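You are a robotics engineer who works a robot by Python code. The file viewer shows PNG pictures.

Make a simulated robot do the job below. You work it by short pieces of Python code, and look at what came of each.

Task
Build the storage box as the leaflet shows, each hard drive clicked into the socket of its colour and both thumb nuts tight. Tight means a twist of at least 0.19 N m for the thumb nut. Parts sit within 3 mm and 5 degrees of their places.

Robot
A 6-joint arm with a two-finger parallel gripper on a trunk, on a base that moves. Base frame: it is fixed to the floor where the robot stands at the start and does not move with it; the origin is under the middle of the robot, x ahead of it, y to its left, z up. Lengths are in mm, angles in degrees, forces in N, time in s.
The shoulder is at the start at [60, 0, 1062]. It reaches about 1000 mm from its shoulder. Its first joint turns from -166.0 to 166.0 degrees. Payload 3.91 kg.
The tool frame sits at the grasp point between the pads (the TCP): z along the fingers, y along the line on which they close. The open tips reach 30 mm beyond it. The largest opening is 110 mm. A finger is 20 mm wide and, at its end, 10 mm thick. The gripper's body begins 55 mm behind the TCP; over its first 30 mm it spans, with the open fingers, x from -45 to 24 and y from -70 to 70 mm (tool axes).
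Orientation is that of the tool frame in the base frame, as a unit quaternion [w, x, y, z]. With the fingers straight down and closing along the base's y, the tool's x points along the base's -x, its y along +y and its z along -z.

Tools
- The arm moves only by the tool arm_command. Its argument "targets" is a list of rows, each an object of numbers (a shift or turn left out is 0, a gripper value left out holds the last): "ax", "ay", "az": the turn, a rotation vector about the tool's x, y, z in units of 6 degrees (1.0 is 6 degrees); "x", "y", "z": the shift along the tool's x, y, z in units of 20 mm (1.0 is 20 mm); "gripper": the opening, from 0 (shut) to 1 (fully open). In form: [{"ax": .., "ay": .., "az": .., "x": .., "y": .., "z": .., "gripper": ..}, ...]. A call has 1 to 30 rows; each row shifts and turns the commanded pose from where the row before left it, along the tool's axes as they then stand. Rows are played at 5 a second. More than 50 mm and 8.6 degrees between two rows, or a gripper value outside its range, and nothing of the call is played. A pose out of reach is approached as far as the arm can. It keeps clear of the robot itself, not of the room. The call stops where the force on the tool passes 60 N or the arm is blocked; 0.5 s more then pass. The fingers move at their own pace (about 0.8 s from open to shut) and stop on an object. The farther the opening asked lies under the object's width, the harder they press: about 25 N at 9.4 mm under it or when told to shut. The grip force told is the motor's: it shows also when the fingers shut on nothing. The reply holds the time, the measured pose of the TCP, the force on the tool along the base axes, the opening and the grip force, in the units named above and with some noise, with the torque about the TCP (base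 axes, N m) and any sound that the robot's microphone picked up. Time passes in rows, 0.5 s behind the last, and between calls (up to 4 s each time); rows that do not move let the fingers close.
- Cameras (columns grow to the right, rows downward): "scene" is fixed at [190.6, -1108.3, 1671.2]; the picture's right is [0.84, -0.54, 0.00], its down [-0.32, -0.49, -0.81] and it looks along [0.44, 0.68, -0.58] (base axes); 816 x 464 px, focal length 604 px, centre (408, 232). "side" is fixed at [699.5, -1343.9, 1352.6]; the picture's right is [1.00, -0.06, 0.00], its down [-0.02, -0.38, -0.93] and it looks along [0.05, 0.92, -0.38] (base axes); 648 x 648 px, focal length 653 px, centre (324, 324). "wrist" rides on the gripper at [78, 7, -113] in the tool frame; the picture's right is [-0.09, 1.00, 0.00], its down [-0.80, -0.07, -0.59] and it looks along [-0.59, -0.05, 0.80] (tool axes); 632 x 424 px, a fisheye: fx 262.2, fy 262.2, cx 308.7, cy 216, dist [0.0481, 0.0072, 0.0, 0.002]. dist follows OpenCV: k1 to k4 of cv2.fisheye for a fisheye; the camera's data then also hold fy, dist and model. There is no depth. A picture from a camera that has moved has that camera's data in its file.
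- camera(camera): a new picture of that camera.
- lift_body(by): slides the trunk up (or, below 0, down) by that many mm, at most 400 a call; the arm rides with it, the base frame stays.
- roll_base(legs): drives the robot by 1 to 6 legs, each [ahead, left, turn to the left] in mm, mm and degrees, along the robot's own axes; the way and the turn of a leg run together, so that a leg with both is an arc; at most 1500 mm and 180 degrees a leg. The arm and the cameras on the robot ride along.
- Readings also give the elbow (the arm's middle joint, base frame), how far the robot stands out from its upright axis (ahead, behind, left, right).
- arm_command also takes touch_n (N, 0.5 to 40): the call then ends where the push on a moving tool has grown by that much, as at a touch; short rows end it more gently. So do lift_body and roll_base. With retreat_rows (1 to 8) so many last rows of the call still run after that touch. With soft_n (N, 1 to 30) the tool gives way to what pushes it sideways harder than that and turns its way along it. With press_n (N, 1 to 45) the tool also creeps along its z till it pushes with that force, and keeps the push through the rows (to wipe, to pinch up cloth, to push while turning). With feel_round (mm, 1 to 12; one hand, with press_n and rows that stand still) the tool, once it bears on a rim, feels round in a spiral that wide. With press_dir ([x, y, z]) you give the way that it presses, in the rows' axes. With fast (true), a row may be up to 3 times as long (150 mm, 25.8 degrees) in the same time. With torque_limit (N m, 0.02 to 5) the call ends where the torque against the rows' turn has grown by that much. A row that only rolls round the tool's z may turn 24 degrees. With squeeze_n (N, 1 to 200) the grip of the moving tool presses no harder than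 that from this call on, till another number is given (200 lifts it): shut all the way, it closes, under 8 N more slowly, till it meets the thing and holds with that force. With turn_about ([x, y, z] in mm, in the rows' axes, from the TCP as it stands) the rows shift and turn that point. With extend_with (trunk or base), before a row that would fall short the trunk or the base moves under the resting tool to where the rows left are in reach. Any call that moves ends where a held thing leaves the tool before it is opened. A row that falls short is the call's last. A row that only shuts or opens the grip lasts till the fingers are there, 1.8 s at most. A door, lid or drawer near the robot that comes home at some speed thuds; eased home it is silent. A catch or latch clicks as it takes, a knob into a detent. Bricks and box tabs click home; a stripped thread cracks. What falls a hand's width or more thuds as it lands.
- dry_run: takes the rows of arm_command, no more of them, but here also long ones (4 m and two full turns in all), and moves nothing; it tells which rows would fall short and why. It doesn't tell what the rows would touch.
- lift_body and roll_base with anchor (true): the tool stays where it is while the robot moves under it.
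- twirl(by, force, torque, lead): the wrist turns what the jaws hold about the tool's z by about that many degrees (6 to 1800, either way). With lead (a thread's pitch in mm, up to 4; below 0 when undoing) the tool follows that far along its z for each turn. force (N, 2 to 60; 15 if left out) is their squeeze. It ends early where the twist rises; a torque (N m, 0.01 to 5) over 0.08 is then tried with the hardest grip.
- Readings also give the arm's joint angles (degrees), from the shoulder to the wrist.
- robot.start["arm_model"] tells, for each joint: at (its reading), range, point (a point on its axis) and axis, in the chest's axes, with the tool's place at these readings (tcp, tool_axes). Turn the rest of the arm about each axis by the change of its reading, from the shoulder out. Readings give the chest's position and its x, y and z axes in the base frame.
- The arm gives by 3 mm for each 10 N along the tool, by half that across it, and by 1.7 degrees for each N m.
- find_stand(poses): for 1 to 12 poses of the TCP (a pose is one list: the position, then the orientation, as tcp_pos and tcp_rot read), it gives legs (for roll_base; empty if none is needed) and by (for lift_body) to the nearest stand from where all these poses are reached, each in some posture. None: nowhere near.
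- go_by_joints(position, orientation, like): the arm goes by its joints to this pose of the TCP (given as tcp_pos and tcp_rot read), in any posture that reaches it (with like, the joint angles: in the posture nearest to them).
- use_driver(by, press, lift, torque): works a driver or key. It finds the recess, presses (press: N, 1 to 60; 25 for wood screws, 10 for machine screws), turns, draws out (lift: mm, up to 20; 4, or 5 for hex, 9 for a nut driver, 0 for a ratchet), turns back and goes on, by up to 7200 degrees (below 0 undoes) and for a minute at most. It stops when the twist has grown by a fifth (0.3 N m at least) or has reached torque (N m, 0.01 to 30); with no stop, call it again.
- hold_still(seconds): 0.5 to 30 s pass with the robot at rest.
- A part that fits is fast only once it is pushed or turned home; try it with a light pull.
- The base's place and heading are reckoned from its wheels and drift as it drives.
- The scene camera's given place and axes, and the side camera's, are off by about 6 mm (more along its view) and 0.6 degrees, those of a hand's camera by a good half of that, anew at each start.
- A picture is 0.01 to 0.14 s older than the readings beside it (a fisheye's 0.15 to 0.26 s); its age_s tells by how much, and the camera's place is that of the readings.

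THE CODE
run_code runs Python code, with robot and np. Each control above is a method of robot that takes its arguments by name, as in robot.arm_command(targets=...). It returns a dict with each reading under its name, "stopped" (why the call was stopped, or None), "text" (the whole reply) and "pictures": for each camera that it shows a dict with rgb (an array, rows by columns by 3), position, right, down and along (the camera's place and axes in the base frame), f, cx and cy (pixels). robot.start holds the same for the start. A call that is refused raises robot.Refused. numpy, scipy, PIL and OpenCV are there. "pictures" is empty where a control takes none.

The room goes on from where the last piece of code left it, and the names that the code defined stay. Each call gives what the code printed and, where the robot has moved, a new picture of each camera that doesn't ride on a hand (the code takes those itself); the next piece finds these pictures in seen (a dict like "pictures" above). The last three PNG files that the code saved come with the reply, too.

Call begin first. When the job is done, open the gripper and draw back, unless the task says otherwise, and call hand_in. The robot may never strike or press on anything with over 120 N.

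Request:
begin()

```text
The code runs in /workdir/runs/start0.
clock: 0.0
tcp_pos: [191.5, 429.2, 1172.1]
tcp_rot: [0.0, -0.001, 1.0, 0.0]
wrist_force: [0.5, 0.4, 0.3]
torque: [0.04, 0.02, -0.03]
grip_width: 109.9
gripper_force: 0.0
joint angles: [-81.2, 19.4, 0.0, 79.8, 0.0, 80.9, 81.2]
elbow: [76.9, 94.3, 1483.7]
trunk travel left (down, up): [-477.0, 63.0]
robot x, y, heading: [-1.6, -3.6, -0.2]
stands out: [280.0, 280.0, 499.0, 280.0]
chest position: [0.8, 2.2, 1061.6]
chest axes: [[1.0, 0.0, 0.0002], [0.0, 1.0, -0.0012], [-0.0002, 0.0012, 1.0]]
at 0 s; pictures: scene, side
```

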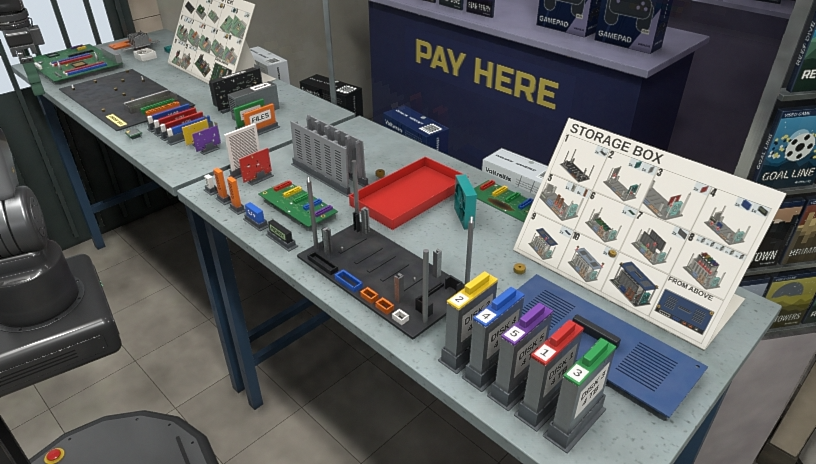

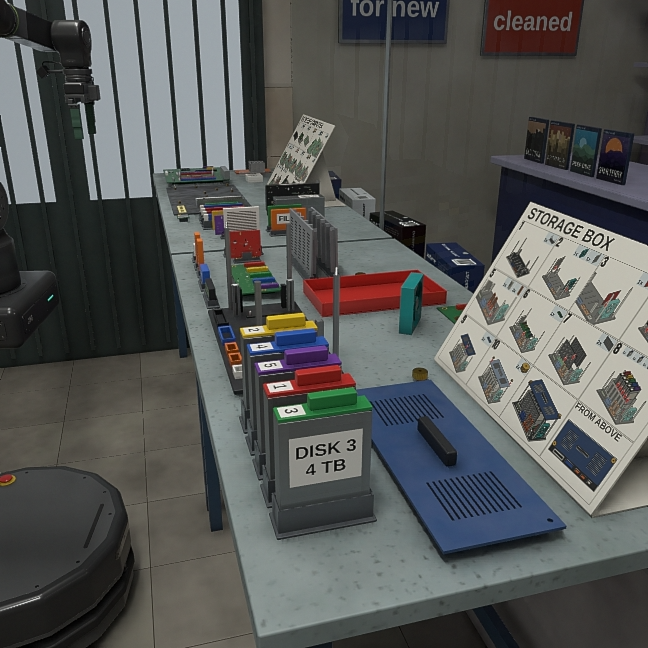

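```python
import numpy as np, cv2, json
from PIL import Image
s=robot.start
print({k:(v if k!='pictures' else list(v.keys())) for k,v in s.items()})
for k,p in s['pictures'].items():
    print(k,{a:b for a,b in p.items() if a!='rgb'})
def save(img,name,scale=1,box=None):
    if isinstance(img,dict): img=img['rgb']
    if box: img=img[box[1]:box[3],box[0]:box[2]]
    if scale!=1: img=cv2.resize(img,None,fx=scale,fy=scale,interpolation=cv2.INTER_CUBIC)
    Image.fromarray(np.ascontiguousarray(img)).save(name)
save(s['pictures']['scene'],'a.png',4,(500,100,800,360))
save(s['pictures']['scene'],'b.png',4,(180,90,520,350))
w=robot.camera(camera='wrist')
print(w.keys()); print({a:b for a,b in w['pictures']['wrist'].items() if a!='rgb'})
save(w['pictures']['wrist'],'c.png',2)
```

```text
{'stopped': None, 'text': 'clock: 0.0\ntcp_pos: [191.5, 429.2, 1172.1]\ntcp_rot: [0.0, -0.001, 1.0, 0.0]\nwrist_force: [0.5, 0.4, 0.3]\ntorque: [0.04, 0.02, -0.03]\ngrip_width: 109.9\ngripper_force: 0.0\njoint angles: [-81.2, 19.4, 0.0, 79.8, 0.0, 80.9, 81.2]\nelbow: [76.9, 94.3, 1483.7]\ntrunk travel left (down, up): [-477.0, 63.0]\nrobot x, y, heading: [-1.6, -3.6, -0.2]\nstands out: [280.0, 280.0, 499.0, 280.0]\nchest position: [0.8, 2.2, 1061.6]\nchest axes: [[1.0, 0.0, 0.0002], [0.0, 1.0, -0.0012], [-0.0002, 0.0012, 1.0]]', 'clock': 0.0, 'tcp_pos': [191.5, 429.2, 1172.1], 'tcp_rot': [0.0, -0.001, 1.0, 0.0], 'wrist_force': [0.5, 0.4, 0.3], 'torque': [0.04, 0.02, -0.03], 'grip_width': 109.9, 'gripper_force': 0.0, 'joint angles': [-81.2, 19.4, 0.0, 79.8, 0.0, 80.9, 81.2], 'elbow': [76.9, 94.3, 1483.7], 'trunk travel left (down, up)': [-477.0, 63.0], 'robot x, y, heading': [-1.6, -3.6, -0.2], 'stands out': [280.0, 280.0, 499.0, 280.0], 'chest position': [0.8, 2.2, 1061.6], 'chest axes': [[1.0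, 0.0, 0.0002], [0.0, 1.0, -0.0012], [-0.0002, 0.0012, 1.0]], 'pictures': ['scene', 'wrist', 'side'], 'arm_model': {'at': [-81.25, 19.36, 0.0, 79.75, 0.01, 80.86, 81.19], 'range': [[-164.0, 164.0], [-84.0, 118.0], [0.0, 0.0], [2.0, 152.0], [-164.0, 164.0], [-115.0, 115.0], [-172.0, 172.0]], 'point': [[60.2, -1.1, -179.9], [60.2, -1.3, 0.1], [66.8, 40.8, 121.9], [74.8, 92.4, 422.5], [90.9, 197.1, 355.0], [192.0, 426.1, 316.5], [192.0, 426.2, 246.5]], 'axis': [[-0.0002, 0.0012, -1.0], [-0.9884, 0.1522, 0.0004], [0.0, 0.0, 0.0], [-0.9884, 0.1522, 0.0004], [0.1502, 0.9761, -0.1571], [-0.9884, 0.1522, 0.0006], [-0.0003, 0.0018, -1.0]], 'slides': [False, False, False, False, False, False, False], 'tcp': [192.0, 426.5, 111.5], 'tool_axes': [[-1.0, -0.0009, 0.0003], [-0.0009, 1.0, 0.0018], [-0.0003, 0.0018, -1.0]]}}
scene {'position': array([  190.6, -1108.3,  1671.2]), 'right': array([ 0.8406, -0.5417,  0.    ]), 'down': array([-0.316 , -0.4903, -0.8123]), 'along': array([ 0.44  ,  0.6828, -0.5833]), 'f': 604.2, 'cx': 408.0, 'cy': 232.0, 'age_s': 0.128}
wrist {'position': array([ 112.8,  436. , 1284.5]), 'right': array([ 8.860e-02,  9.961e-01, -8.000e-04]), 'down': array([ 0.8011, -0.0708,  0.5945]), 'along': array([ 0.592 , -0.0532, -0.8042]), 'f': 262.2, 'cx': 308.7, 'cy': 216.0, 'fy': 262.2, 'dist': array([0.0481, 0.0072, 0.    , 0.002 ]), 'model': 'fisheye', 'age_s': 0.246}
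side {'position': array([  699.5, -1343.9,  1352.6]), 'right': array([ 0.9983, -0.0588,  0.    ]), 'down': array([-0.0222, -0.376 , -0.9264]), 'along': array([ 0.0545,  0.9248, -0.3766]), 'f': 653.2, 'cx': 324.0, 'cy': 324.0, 'age_s': 0.129}
dict_keys(['stopped', 'text', 'taken', 'pictures'])
{'position': array([ 112.8,  436. , 1284.5]), 'right': array([ 8.860e-02,  9.961e-01, -8.000e-04]), 'down': array([ 0.8011, -0.0708,  0.5945]), 'along': array([ 0.592 , -0.0532, -0.8042]), 'f': 262.2, 'cx': 308.7, 'cy': 216.0, 'fy': 262.2, 'dist': array([0.0481, 0.0072, 0.    , 0.002 ]), 'model': 'fisheye', 'age_s': 0.246}
at 0 s; pictures: a.png, b.png, c.png
```

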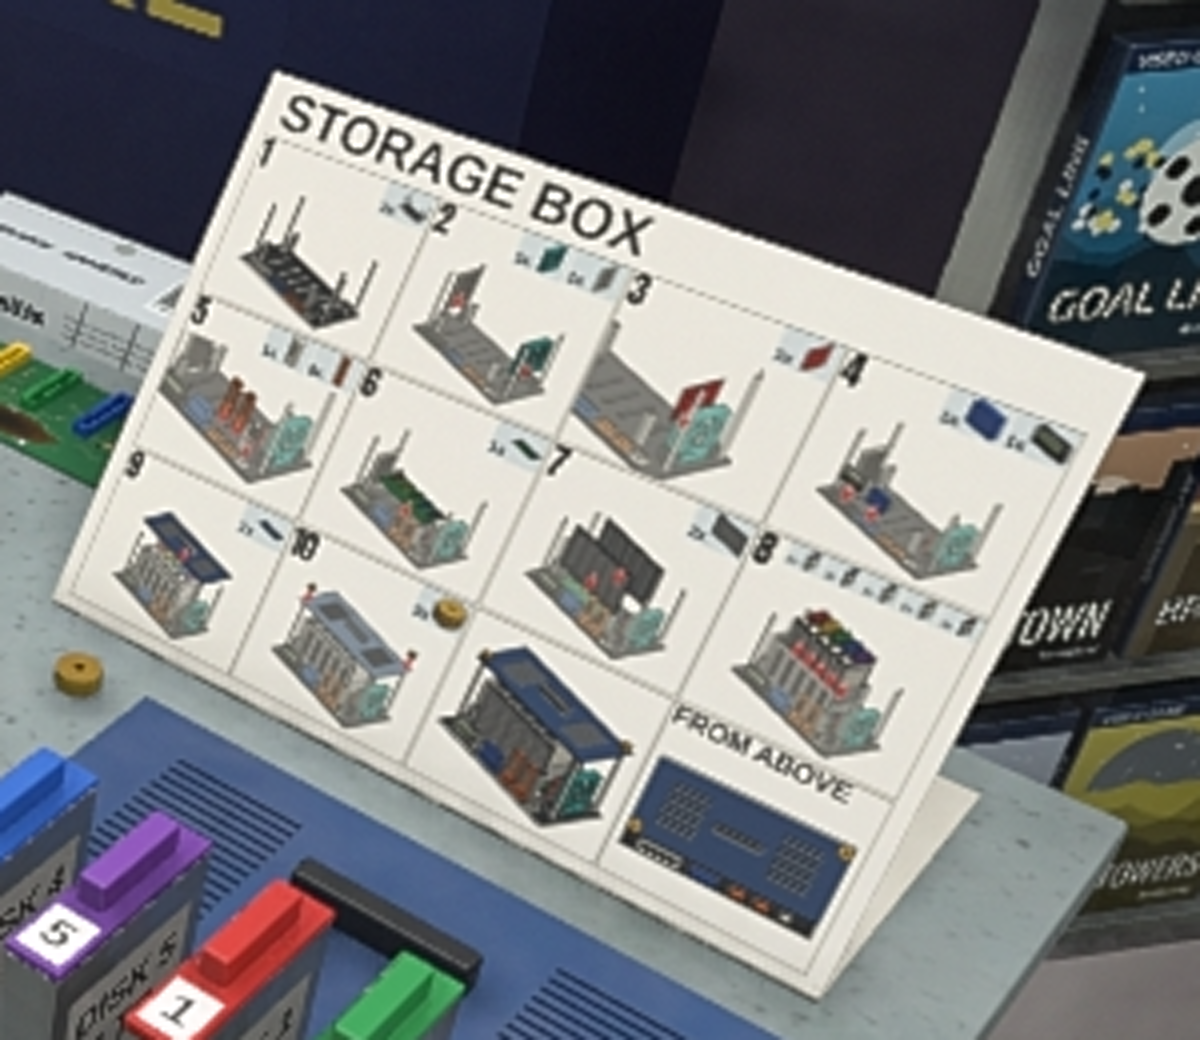

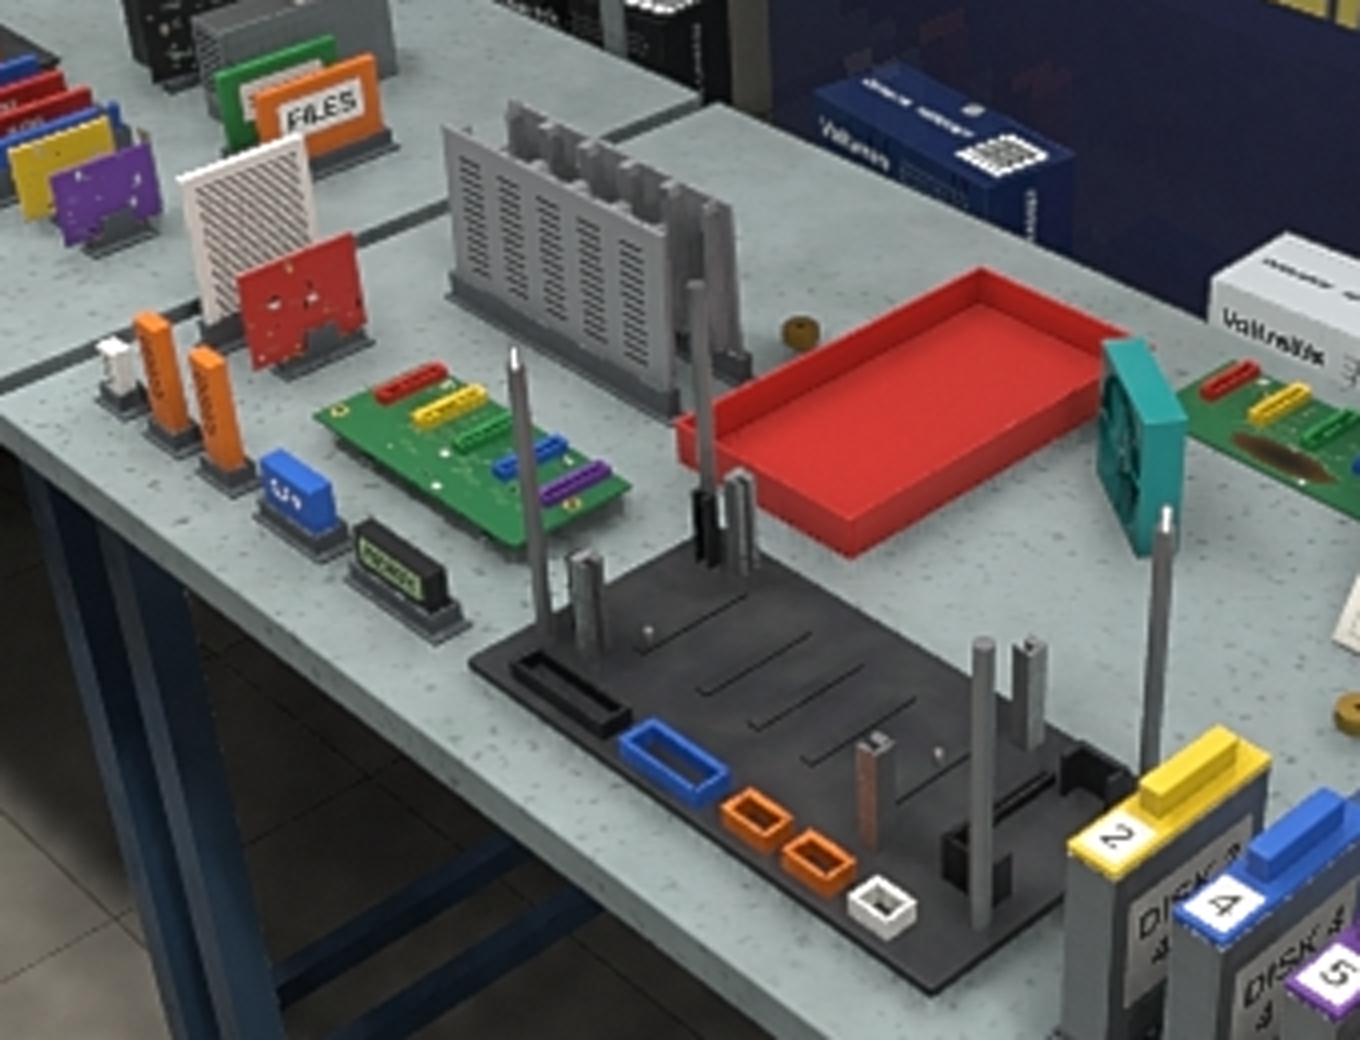

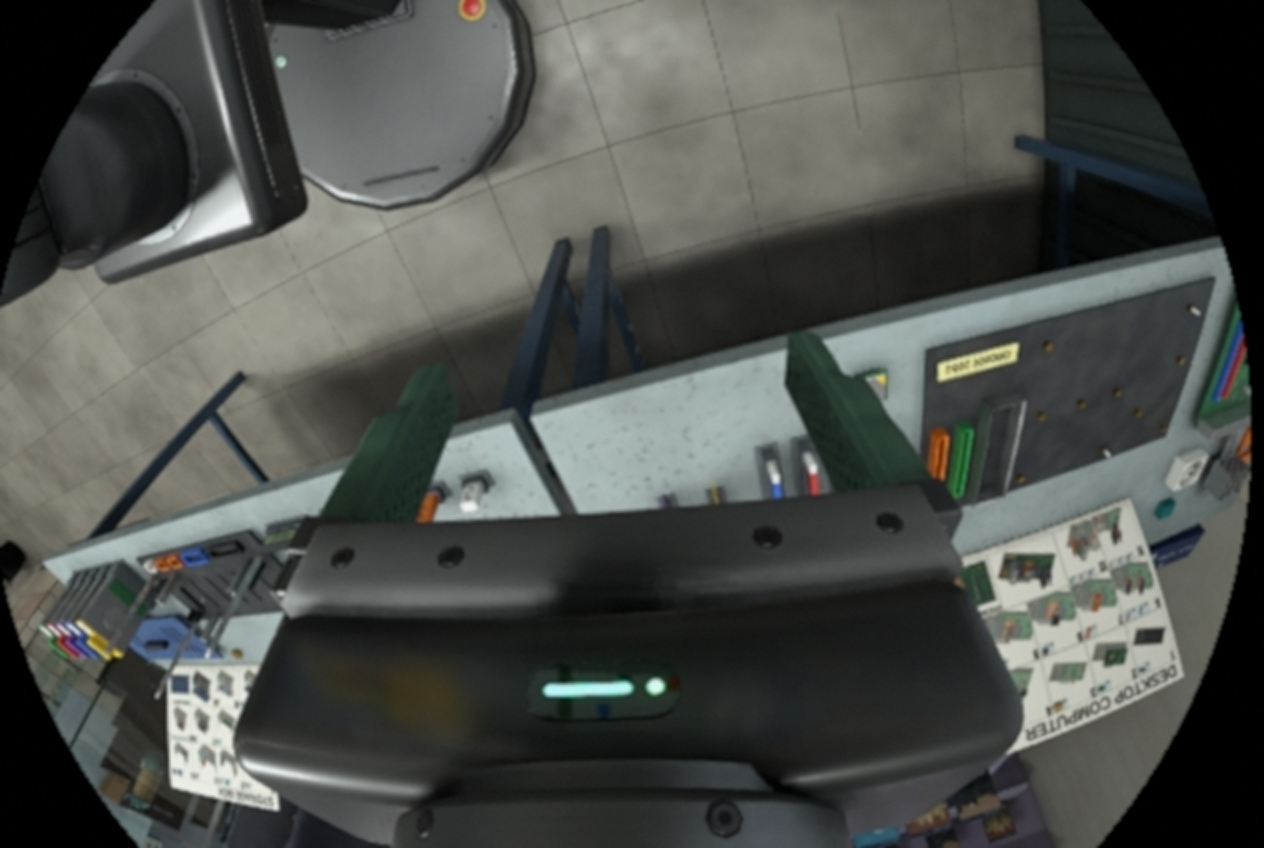

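```python
import time
from scipy.spatial.transform import Rotation as Rot
from scipy.optimize import least_squares
def ray(p,u,v):
    if p.get('model')=='fisheye':
        K=np.array([[p['f'],0,p['cx']],[0,p['fy'],p['cy']],[0,0,1.]])
        xd=(u-p['cx'])/p['f']; yd=(v-p['cy'])/p['fy']; td=np.hypot(xd,yd); k=p['dist']; t=td
        for i in range(20):
            f=t*(1+k[0]*t**2+k[1]*t**4+k[2]*t**6+k[3]*t**8)-td
            df=1+3*k[0]*t**2+5*k[1]*t**4+7*k[2]*t**6+9*k[3]*t**8
            t-=f/df
        sc=np.sin(t)/max(td,1e-9)
        d=np.array([xd*sc,yd*sc,np.cos(t)])
    else:
        d=np.array([(u-p['cx'])/p['f'],(v-p['cy'])/p['f'],1.])
    d=d[0]*p['right']+d[1]*p['down']+d[2]*p['along']
    return np.array(p['position'],float),d/np.linalg.norm(d)
def proj(p,X):
    X=np.asarray(X,float)-p['position']
    x=X@p['right'];y=X@p['down'];z=X@p['along']
    if p.get('model')=='fisheye':
        r=np.hypot(x,y); t=np.arctan2(r,z); k=p['dist']
        td=t*(1+k[0]*t**2+k[1]*t**4+k[2]*t**6+k[3]*t**8); sc=td/np.maximum(r,1e-9)
        return np.stack([p['cx']+p['f']*x*sc,p['cy']+p['fy']*y*sc],-1)
    return np.stack([p['cx']+p['f']*x/z,p['cy']+p['f']*y/z],-1)
def onz(p,u,v,z):
    o,d=ray(p,u,v); return o+d*(z-o[2])/d[2]
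def tri(obs):
    A=np.zeros((3,3));b=np.zeros(3)
    for p,u,v in obs:
        o,d=ray(p,u,v); M=np.eye(3)-np.outer(d,d); A+=M;b+=M@o
    X=np.linalg.solve(A,b)
    return X,[np.round(proj(p,X)-[u,v],1).tolist() for p,u,v in obs]
np.set_printoptions(precision=2,suppress=True)
S0=s['pictures']['scene'];D0=s['pictures']['side']
print('nut',tri([(S0,519.5,267),(D0,420,371)]))
print('leaflet TL',tri([(S0,569,118),(D0,531,202)]))
print('leaflet BL',tri([(S0,514,250),(D0,435,360)]))
print('leaflet BR',tri([(S0,705,349),(D0,591,515)]))
print('lid corner',tri([(S0,671,417),(D0,442,553)]))
print('lid corner2',tri([(S0,707,367),(D0,566,527)]))
print('post',tri([(S0,472,217),(D0,337,268)]))
save(D0,'a.png',4,(170,180,470,440))
save(S0,'b.png',4,(420,220,740,464))
```

```text
nut (array([ 905.94, -421.17,  891.38]), [[0.2, -0.6], [-0.5, 0.7]])
leaflet TL (array([1089.95, -324.93, 1138.71]), [[0.4, -0.8], [-0.6, 0.9]])
leaflet BL (array([ 943.51, -362.28,  881.86]), [[0.2, -0.6], [-0.5, 0.6]])
leaflet BR (array([1033.36, -766.17,  881.11]), [[-0.3, 0.8], [0.8, -1.2]])
lid corner (array([ 848.63, -833.13,  896.62]), [[-0.3, 1.2], [1.0, -1.6]])
lid corner2 (array([ 989.84, -797.79,  891.82]), [[-0.2, 0.5], [0.4, -0.7]])
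post (array([ 772.38, -418.25, 1063.37]), [[0.4, -0.9], [-0.6, 0.9]])
at 0 s; pictures: a.png, b.png
```

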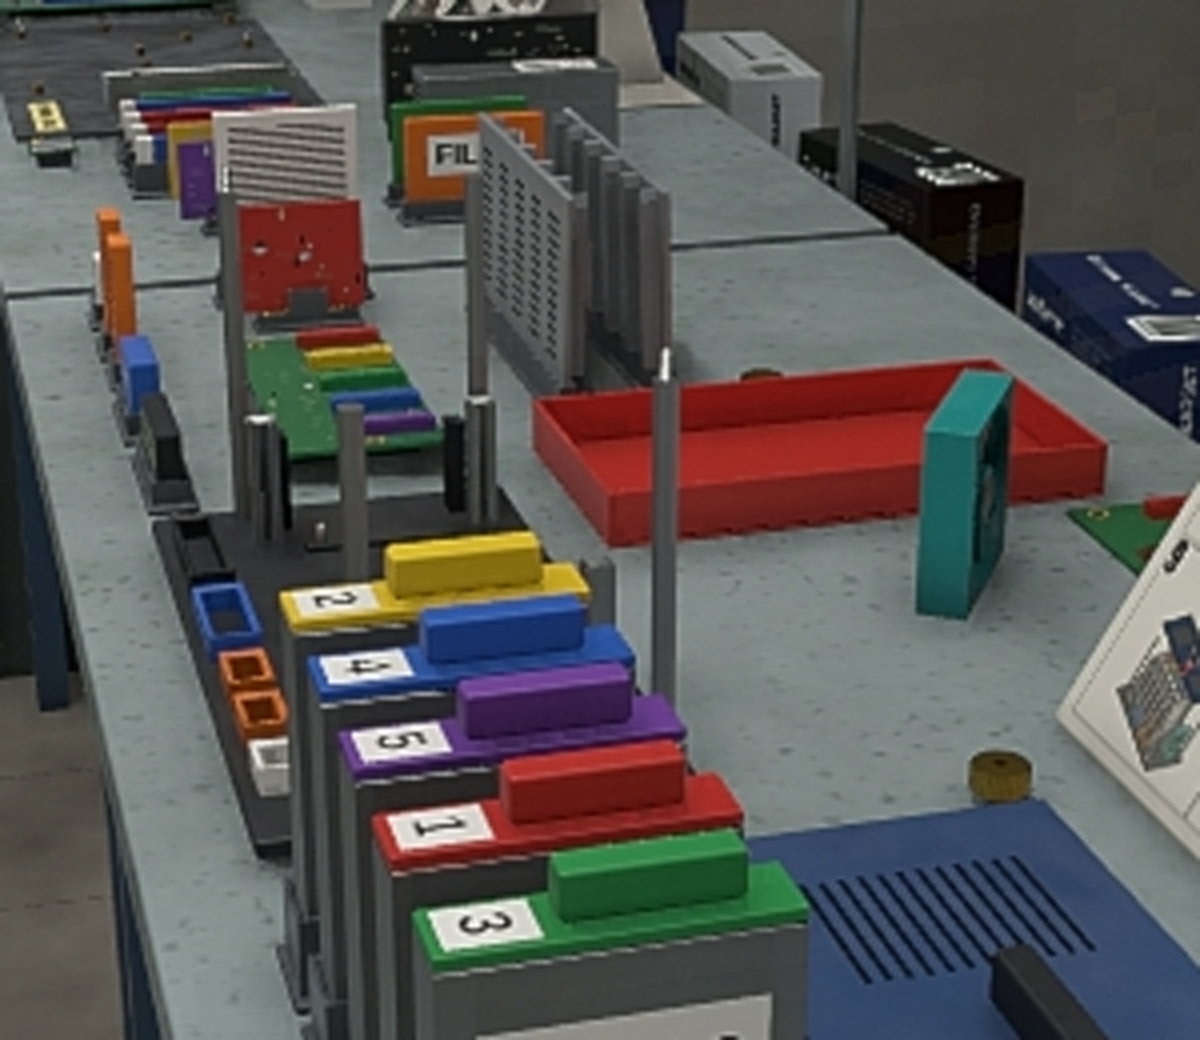

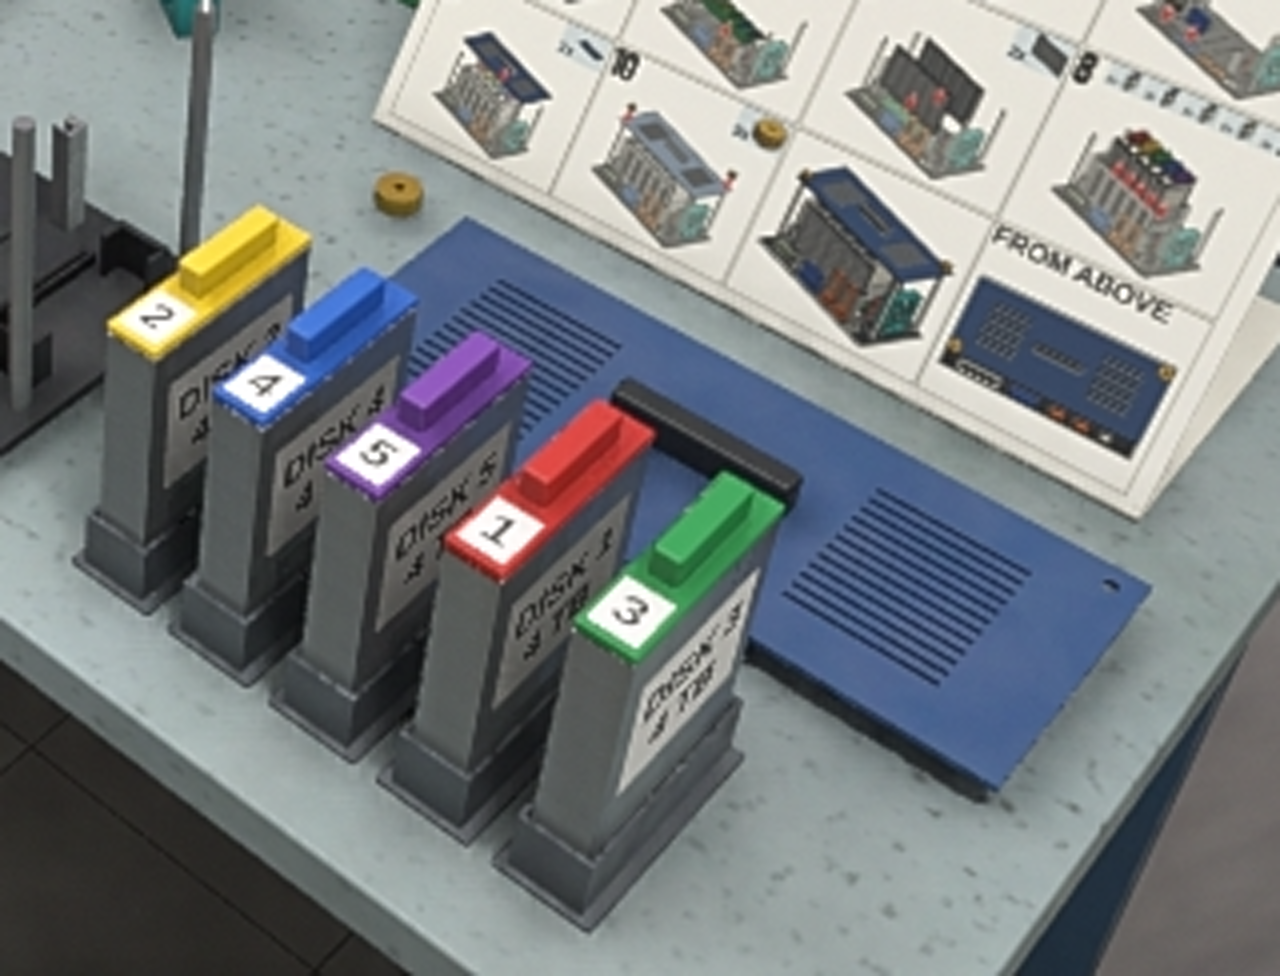

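```python
for n,(u,v) in dict(tabFL=(177,191),tabF2=(561,463),tabBL=(357,116),tabBR=(781,297),tabR=(685,463),baseFL=(297.5,256),baseFR=(413,338),baseBL=(358,223),trayF=(393,229),trayL=(351,207),
   nut2=(380,176),fan=(466,229),white=(210,190),or1=(224,200),or2=(237,210),blue=(255,224),black=(282,244),red=(260,180),grille=(241,172),board=(298,208),wallA=(320,178),wallB=(346,176),d2=(467,357),d3=(575,432),burnt=(503,203)).items():
    print(n,onz(S0,u,v,880))
print(onz(D0,257,638,880),onz(D0,171,254,880),onz(D0,647,536,880))
print(robot.start['arm_model'])
```

```text
tabFL [400.41 274.6  880.  ]
tabF2 [ 661.54 -791.26  880.  ]
tabBL [986.18 414.79 880.  ]
tabBR [1281.74 -759.54  880.  ]
tabR [ 814.24 -889.67  880.  ]
baseFL [ 542.41 -128.38  880.  ]
baseFR [ 617.39 -462.64  880.  ]
baseBL [710.23 -90.31 880.  ]
trayF [ 765.22 -153.99  880.  ]
trayL [728.59 -22.75 880.  ]
nut2 [860.82  64.99 880.  ]
fan [ 903.94 -243.39  880.  ]
white [470.68 234.91 880.  ]
or1 [484.58 171.22 880.  ]
or2 [495.81 111.91 880.  ]
blue [510.26  33.79 880.  ]
black [531.7  -70.81 880.  ]
red [593.28 213.51 880.  ]
grille [566.87 278.82 880.  ]
board [620.66  41.67 880.  ]
wallA [726.35 139.64 880.  ]
wallB [787.15 112.47 880.  ]
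d2 [ 671.53 -551.81  880.  ]
d3 [ 717.71 -764.06  880.  ]
burnt [1044.34 -205.39  880.  ]
[ 665.82 -912.61  880.  ] [397.94 324.24 880.  ] [1076.97 -804.02  880.  ]
{'at': [-81.25, 19.36, 0.0, 79.75, 0.01, 80.86, 81.19], 'range': [[-164.0, 164.0], [-84.0, 118.0], [0.0, 0.0], [2.0, 152.0], [-164.0, 164.0], [-115.0, 115.0], [-172.0, 172.0]], 'point': [[60.2, -1.1, -179.9], [60.2, -1.3, 0.1], [66.8, 40.8, 121.9], [74.8, 92.4, 422.5], [90.9, 197.1, 355.0], [192.0, 426.1, 316.5], [192.0, 426.2, 246.5]], 'axis': [[-0.0002, 0.0012, -1.0], [-0.9884, 0.1522, 0.0004], [0.0, 0.0, 0.0], [-0.9884, 0.1522, 0.0004], [0.1502, 0.9761, -0.1571], [-0.9884, 0.1522, 0.0006], [-0.0003, 0.0018, -1.0]], 'slides': [False, False, False, False, False, False, False], 'tcp': [192.0, 426.5, 111.5], 'tool_axes': [[-1.0, -0.0009, 0.0003], [-0.0009, 1.0, 0.0018], [-0.0003, 0.0018, -1.0]]}
at 0 s; pictures: none, as the robot has not moved
```

```python
th=np.radians(13.8); U=np.array([np.cos(th),np.sin(th),0]); V=np.array([-np.sin(th),np.cos(th),0]); O=np.array([542,-128,0.])
tgt=O-372*U-150*V
print(tgt,tgt@U,tgt@V)
r=robot.roll_base(legs=[[0,0,13.8],[0,float(tgt@V),0],[float(tgt@U),0,0]])
print(r['text'])
```

```text
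[ 216.52 -362.4     0.  ] 123.82249714096436 -403.59032183602426
clock: 4.6
tcp_pos: [304.9, 102.6, 1171.8]
tcp_rot: [-0.001, -0.118, 0.993, -0.001]
wrist_force: [-0.3, -0.3, -0.7]
torque: [0.02, -0.03, 0.01]
grip_width: 109.9
gripper_force: 0.0
joint angles: [-81.3, 19.4, 0.0, 79.7, 0.0, 80.9, 81.2]
elbow: [266.6, -250.3, 1485.4]
trunk travel left (down, up): [-477.0, 63.0]
robot x, y, heading: [217.5, -358.6, 13.5]
stands out: [280.0, 280.0, 500.0, 280.0]
chest position: [218.9, -359.4, 1061.4]
chest axes: [[0.9722, 0.2341, 0.0001], [-0.2341, 0.9722, -0.0013], [-0.0004, 0.0012, 1.0]]
at 5 s; pictures: scene, side
```

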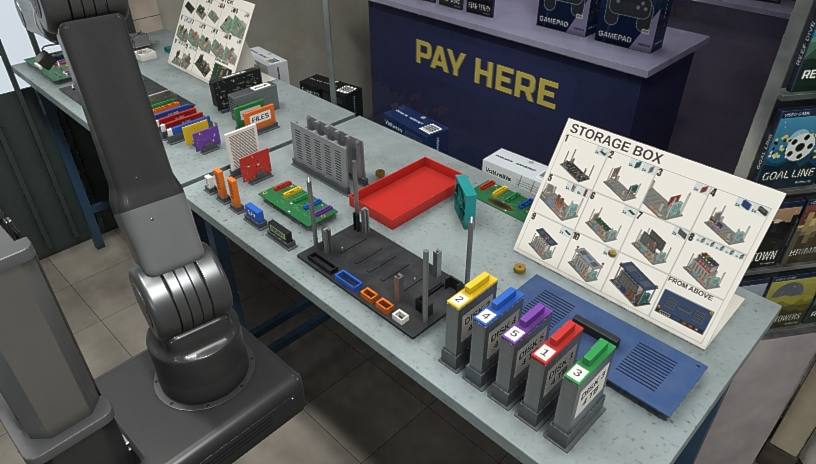

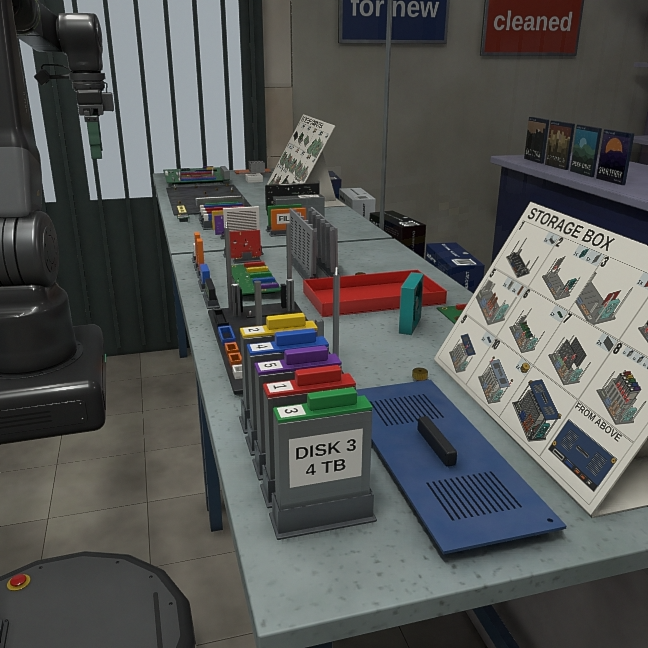

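```python
import pickle,os
RT=np.stack([U,V,[0,0,1.]],1)
def T2B(p): return O+RT@np.asarray(p,float)
def B2T(p): return (np.asarray(p,float)-O)@RT
def q2R(q): return Rot.from_quat([q[1],q[2],q[3],q[0]]).as_matrix()
def R2q(R):
    q=Rot.from_matrix(R).as_quat(); return [float(q[3]),float(q[0]),float(q[1]),float(q[2])]
RD=np.diag([-1.,1,-1])
def ori(yaw=0,pitch=0,roll=0):
    # in T frame: yaw about z; pitch>0 tips the fingers forward (away from camera side); roll about tool x
    return Rot.from_euler('z',yaw,degrees=True).as_matrix()@Rot.from_euler('y',-pitch,degrees=True).as_matrix()@Rot.from_euler('x',roll,degrees=True).as_matrix()@RD
last={'r':r}
def upd(r):
    if 'tcp_pos' in r: last['r']=r
    return r
def pose(r=None):
    r=r or last['r']; return B2T(r['tcp_pos']), RT.T@q2R(r['tcp_rot'])
def rows_between(p0,R0,p1,R1,step=40,astep=7,n=None):
    rv=Rot.from_matrix(R0.T@R1).as_rotvec()
    if n is None: n=max(1,int(np.ceil(max(np.linalg.norm(p1-p0)/step,np.degrees(np.linalg.norm(rv))/astep))))
    rows=[];R=R0.copy()
    for i in range(n):
        d=R.T@((p1-p0)/n)/20; a=np.degrees(rv/n)/6
        rows.append(dict(x=float(d[0]),y=float(d[1]),z=float(d[2]),ax=float(a[0]),ay=float(a[1]),az=float(a[2])))
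        R=R@Rot.from_rotvec(rv/n).as_matrix()
    return rows
def brief(r=None,tag=''):
    r=r or last['r']; p,R=pose(r); e=Rot.from_matrix(R@RD.T).as_euler('ZYX',degrees=True)
    F=np.array(r['wrist_force'])@RT; M=np.array(r['torque'])@RT
    extra=[l for l in r['text'].split('\n') if l.split(':')[0] not in ('clock','tcp_pos','tcp_rot','wrist_force','torque','grip_width','gripper_force','joint angles','elbow','trunk travel left (down, up)','robot x, y, heading','stands out','chest position','chest axes')]
    print(tag,'t=%.0f'%r['clock'],'p',np.round(p,1),'ypr',np.round([e[0],-e[1],e[2]],1),'F',np.round(F,1),'M',np.round(M,2),'w',r['grip_width'],'gf',r['gripper_force'],'| stop:',r['stopped'],extra)
def cmd(rows,**k):
    return upd(robot.arm_command(targets=rows,**k))
def move(p=None,R=None,step=40,astep=7,grip=None,show=True,**k):
    p0,R0=pose()
    p1=p0 if p is None else np.asarray(p,float); R1=R0 if R is None else R
    rows=rows_between(p0,R0,p1,R1,step,astep)
    if grip is not None: rows[0]['gripper']=grip/110.
    for i in range(0,len(rows),30):
        r=cmd(rows[i:i+30],**k)
        if r['stopped']: break
    if show or r['stopped']: brief(r)
    return r
def dry(p,R):
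    p0,R0=pose(); rows=rows_between(p0,R0,np.asarray(p,float),R,60,10)
    return robot.dry_run(targets=rows[:30])['text']
PICS=[]
def snap(name=None,scale=2,box=None,rot=False):
    r=upd(robot.hold_still(seconds=0.5))
    w=robot.camera(camera='wrist')['pictures']['wrist']
    w=dict(w); w['tcp']=np.array(r['tcp_pos']); w['q']=np.array(r['tcp_rot']); w['joints']=r['joint angles']; w['gw']=r['grip_width']; w['id']=len(PICS)
    PICS.append(w)
    if name: save(w,name,scale,box)
    print('pic',w['id'],'cam T',np.round(B2T(w['position']),1))
    return w
print(pose())
r=move([0,150,1200],ori(0))
r=move([170,-170,1200],ori(0))
w=snap('a.png')
print(last['r']['text'])
```

```text
(array([-175.25,  280.5 , 1171.8 ]), array([[-1.,  0., -0.],
       [ 0.,  1., -0.],
       [ 0., -0., -1.]]))
 t=7 p [   0.4  148.3 1201.1] ypr [-0.2 -0.1 -0.1] F [ 0.2 -0.1  0.3] M [-0.03 -0.    0.  ] w 109.9 gf 0.0 | stop: None ["joints allow a turn about the tool's z of: [120.0, -220.0]"]
 t=10 p [ 171.9 -167.8 1201.5] ypr [ 0.3  0.2 -0. ] F [-0.2 -0.5 -1.1] M [0.   0.   0.01] w 109.9 gf 0.1 | stop: None ["joints allow a turn about the tool's z of: [160.0, -170.0]"]
pic 0 cam T [  93.5 -161.7 1313.1]
clock: 10.4
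tcp_pos: [749.0, -250.0, 1201.6]
tcp_rot: [0.002, -0.123, 0.992, 0.0]
wrist_force: [0.3, -0.9, 0.3]
mean force: [0.04, 0.49, -0.22]
torque: [0.01, 0.02, 0.01]
grip_width: 109.9
gripper_force: 0.0
joint angles: [-5.8, 22.6, 0.0, 70.9, -0.1, 86.3, 5.2]
elbow: [388.6, -306.5, 1478.4]
trunk travel left (down, up): [-477.0, 63.0]
robot x, y, heading: [217.7, -358.6, 13.5]
stands out: [586.0, 280.0, 280.0, 280.0]
chest position: [220.0, -360.0, 1062.1]
chest axes: [[0.9722, 0.2342, -0.0009], [-0.2342, 0.9722, -0.0001], [0.0009, 0.0003, 1.0]]
at 10 s; pictures: scene, side, a.png
```

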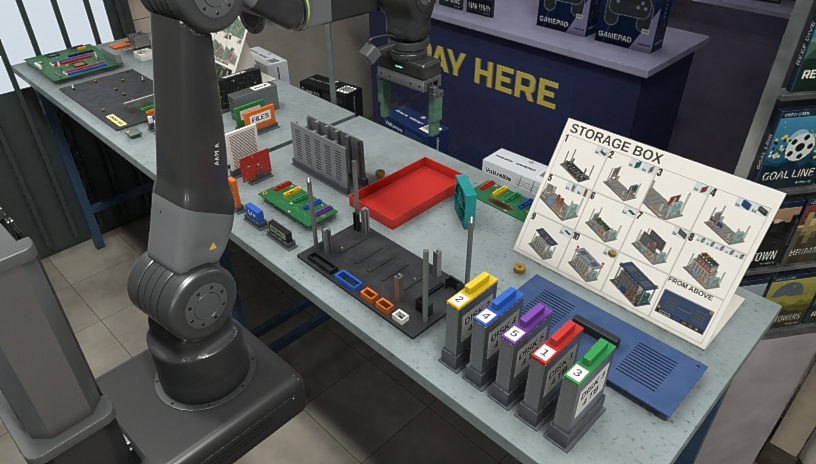

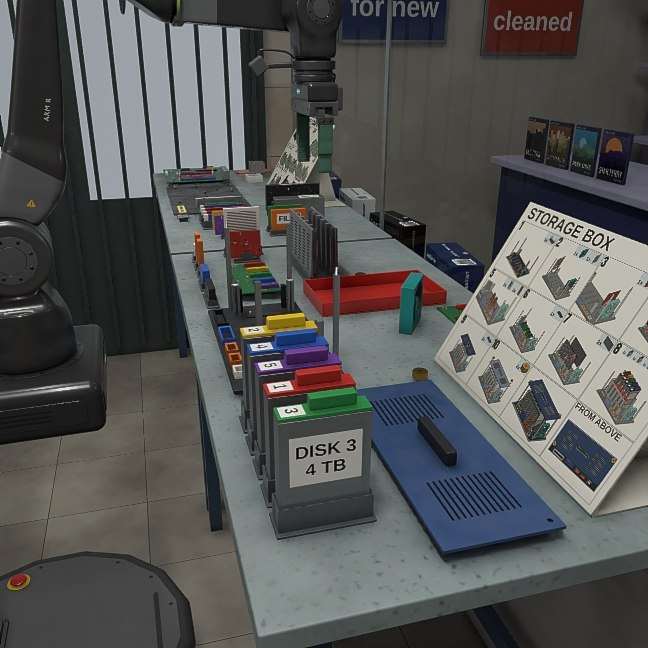

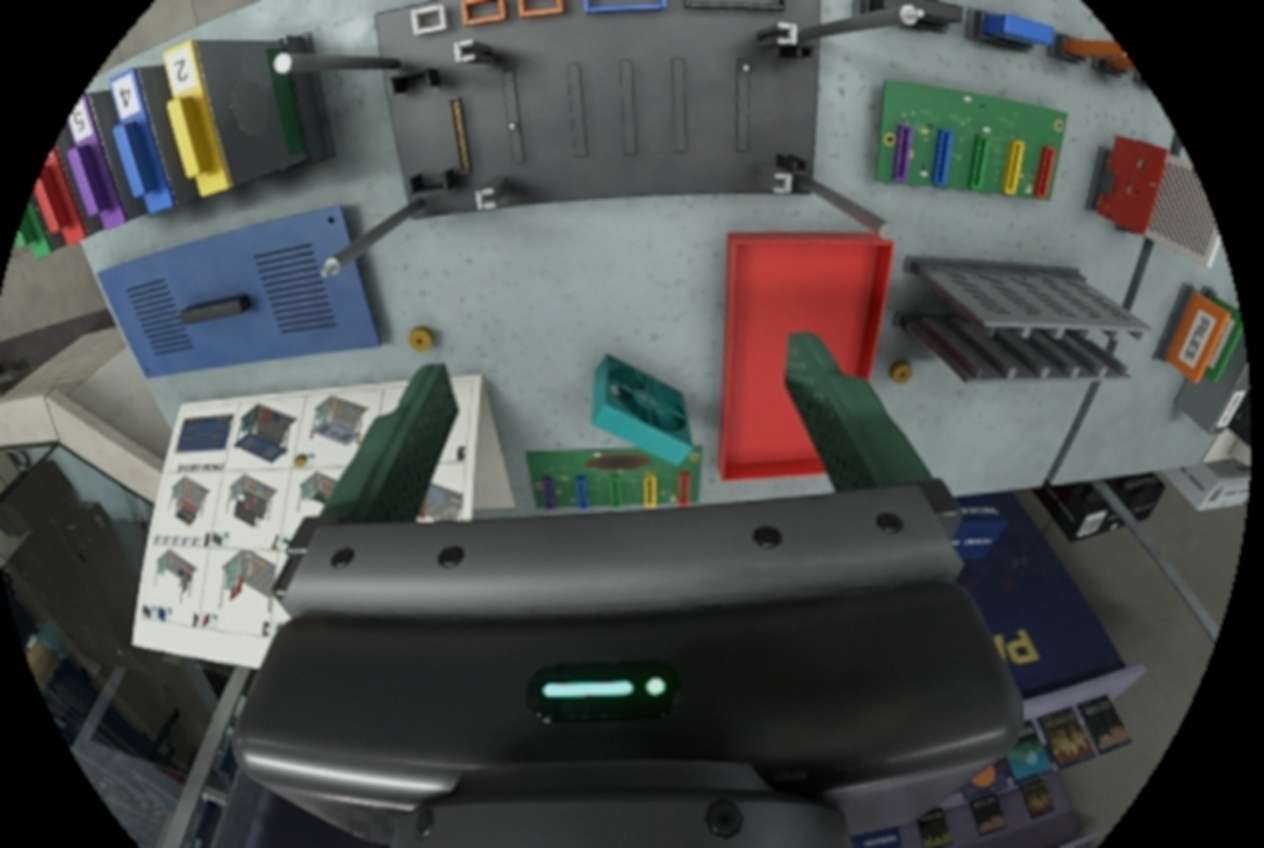

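```python
def rect(p,org,ex,ey,w,h,res=0.25,interp=cv2.INTER_CUBIC):
    # org, ex, ey in T frame ; picture x along ex, y along ey
    xs=np.arange(0,w,res); ys=np.arange(0,h,res)
    X=np.asarray(org,float)+xs[None,:,None]*np.asarray(ex,float)+ys[:,None,None]*np.asarray(ey,float)
    Xb=O+X@RT.T
    uv=proj(p,Xb).astype(np.float32)
    return cv2.remap(p['rgb'],uv[...,0],uv[...,1],interp)
LTL=B2T([1089.95,-324.93,1138.71]); LBL=B2T([943.5,-362.3,881.9]); LBR=B2T([1033.4,-766.2,881.1])
print(LTL,LBL,LBR)
lex=(LBR-LBL)/np.linalg.norm(LBR-LBL); ley=(LBL-LTL)/np.linalg.norm(LBL-LTL)
print(dry([300,-440,1130],ori(0,35)))
r=move([300,-440,1130],ori(0,35))
w=snap('a.png')
save(rect(w,LTL-10*lex-10*ley,lex,ley,440,320,0.33),'b.png')
```

```text
[ 485.16 -321.95 1138.71] [ 334.02 -323.31  881.9 ] [ 324.98 -736.99  881.1 ]
every row is in reach
 t=12 p [ 297.7 -441.4 1127.2] ypr [-0.  35.1  0.4] F [ 0.5 -0.   0.7] M [0.03 0.01 0.01] w 109.9 gf 0.0 | stop: None ["joints allow a turn about the tool's z of: [200.0, -140.0]"]
pic 1 cam T [ 167.  -435.6 1174.2]
at 13 s; pictures: scene, side, a.png, b.png
```

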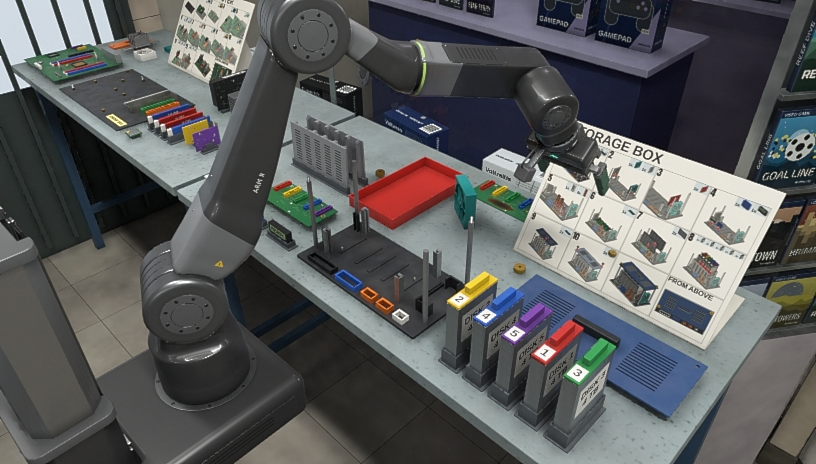

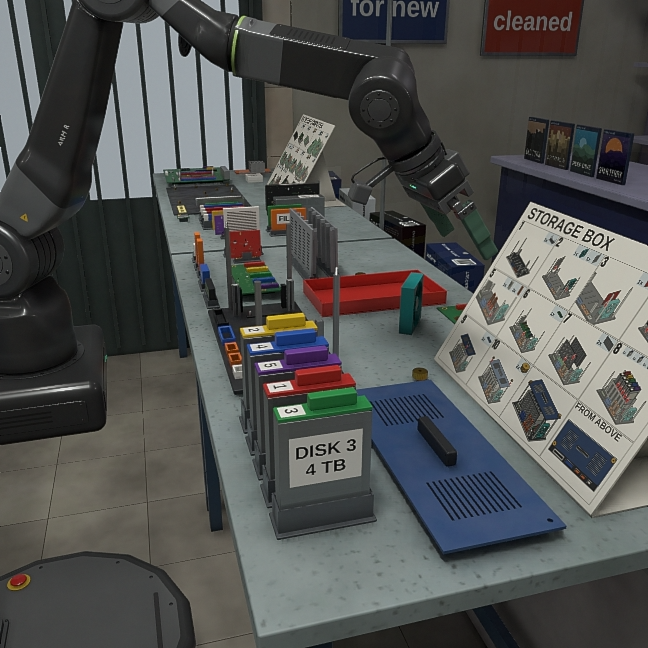

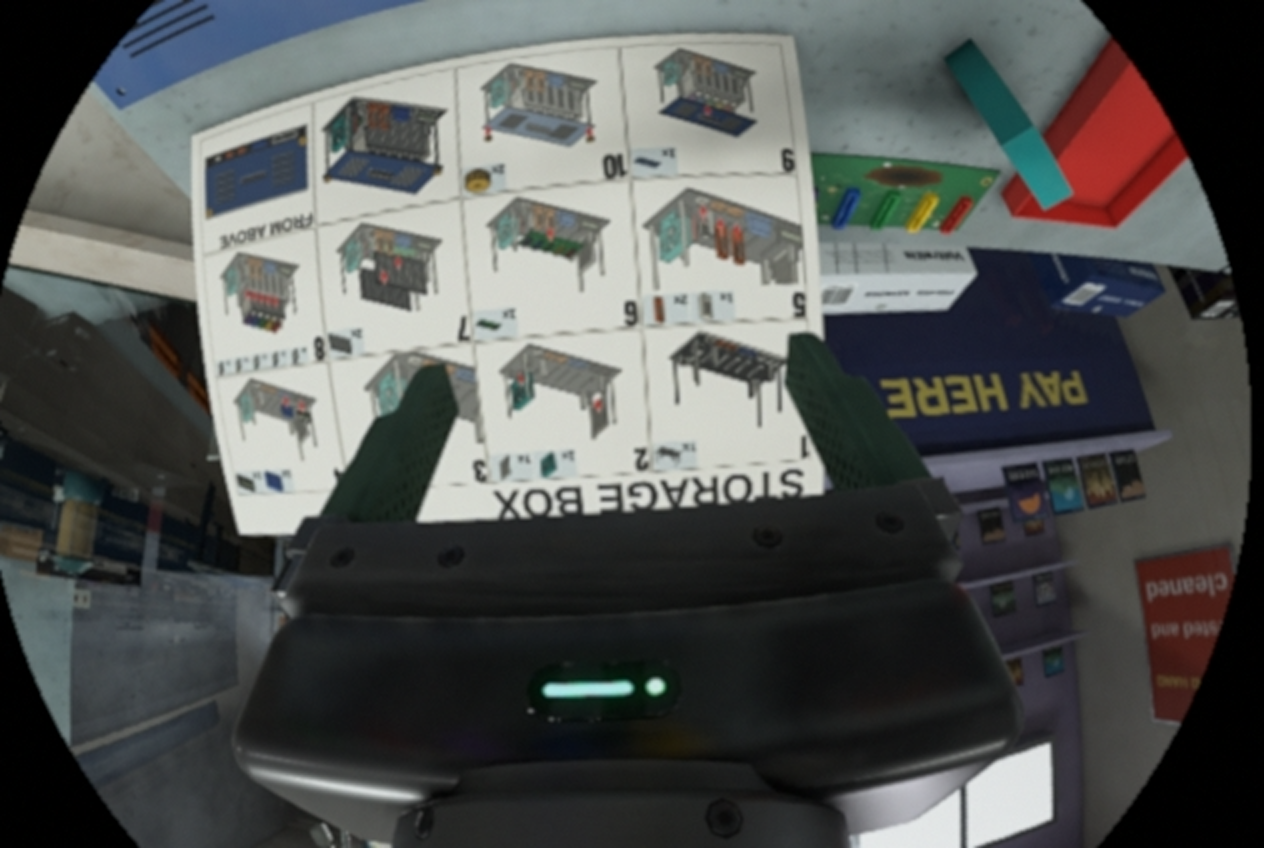

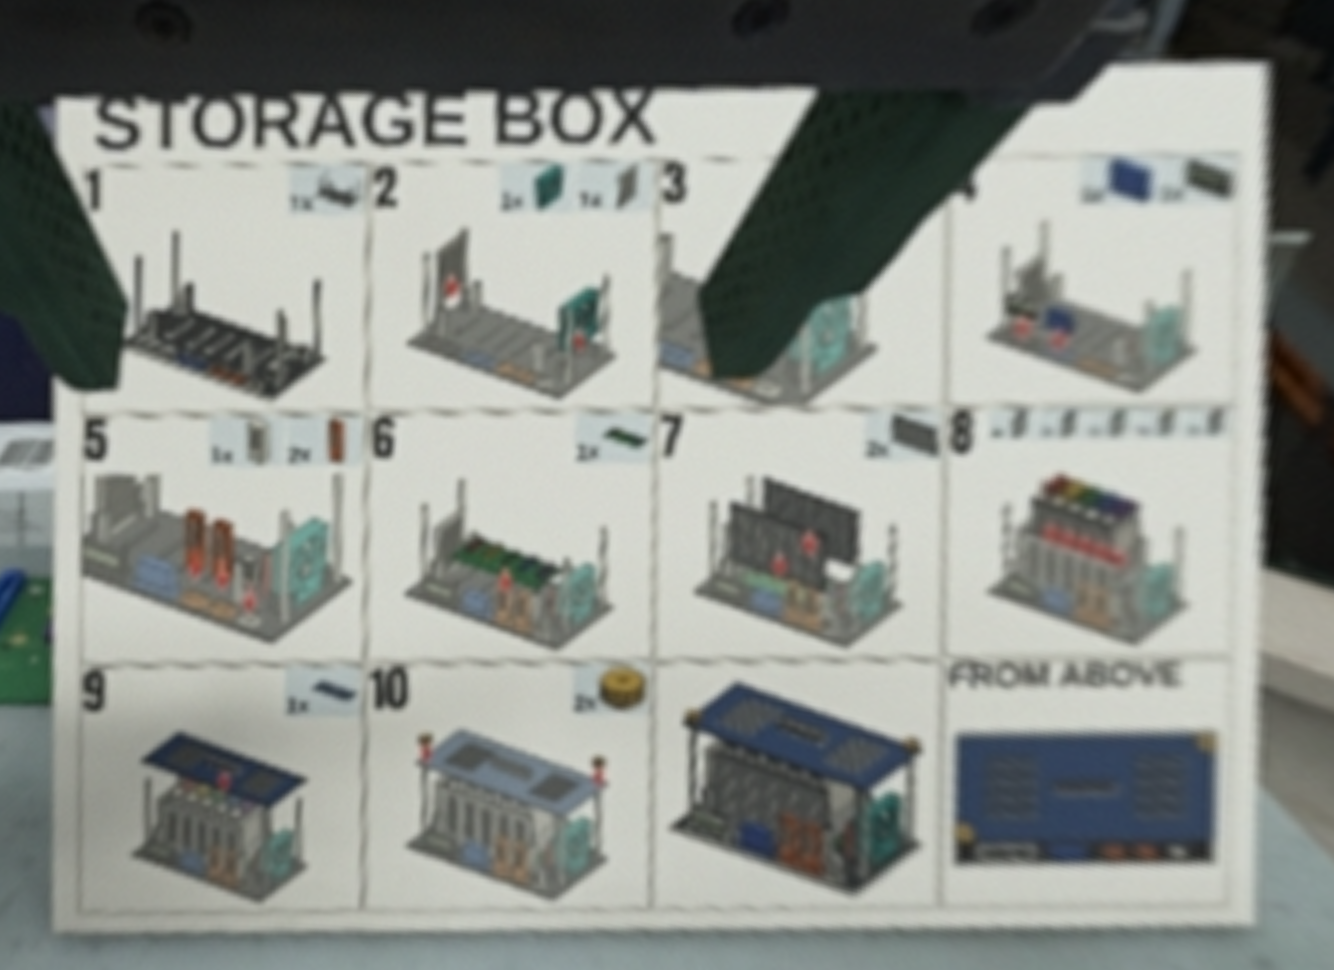

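```python
def sharpen(im,s=3,a=1.2):
    f=im.astype(np.float32); g=cv2.GaussianBlur(f,(0,0),s); return np.clip(f+a*(f-g),0,255).astype(np.uint8)
def leaf(w,x0,y0,wd,ht,res=0.15):
    return sharpen(rect(w,LTL+x0*lex+y0*ley,lex,ley,wd,ht,res,cv2.INTER_LANCZOS4),0.8/res,1.2)
r=move([388,-470,1122],ori(0,35))
w1=snap()
save(leaf(w1,80,30,150,100,0.12),'a.png')
r=move([388,-560,1122],ori(-10,35))
w2=snap()
save(leaf(w2,190,30,150,100,0.12),'b.png')
r=move([388,-590,1122],ori(-25,35))
w3=snap()
save(leaf(w3,280,30,150,100,0.12),'c.png')
```

```text
t=14 p [ 386.2 -471.4 1120.9] ypr [-0.1 34.9  0.1] F [ 0.1  0.4 -0.6] M [ 0.01 -0.    0.03] w 109.9 gf 0.1 | stop: None ["joints allow a turn about the tool's z of: [200.0, -140.0]"]
pic 2 cam T [ 257.6 -464.1 1168.3]
 t=16 p [ 388.6 -559.8 1120.7] ypr [-10.3  35.    0.2] F [-0.6 -0.2  0.4] M [-0.01  0.   -0.02] w 109.9 gf 0.0 | stop: None ["joints allow a turn about the tool's z of: [190.0, -150.0]"]
pic 3 cam T [ 261.5 -531.2 1168.3]
 t=18 p [ 387.5 -590.4 1125.3] ypr [-25.   35.1  -0.3] F [-0.5 -0.3 -0.2] M [ 0.03  0.02 -0.02] w 109.9 gf 0.1 | stop: None ["joints allow a turn about the tool's z of: [170.0, -170.0]"]
pic 4 cam T [ 274.6 -528.2 1170.6]
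at 18 s; pictures: scene, side, a.png, b.png, c.png
```

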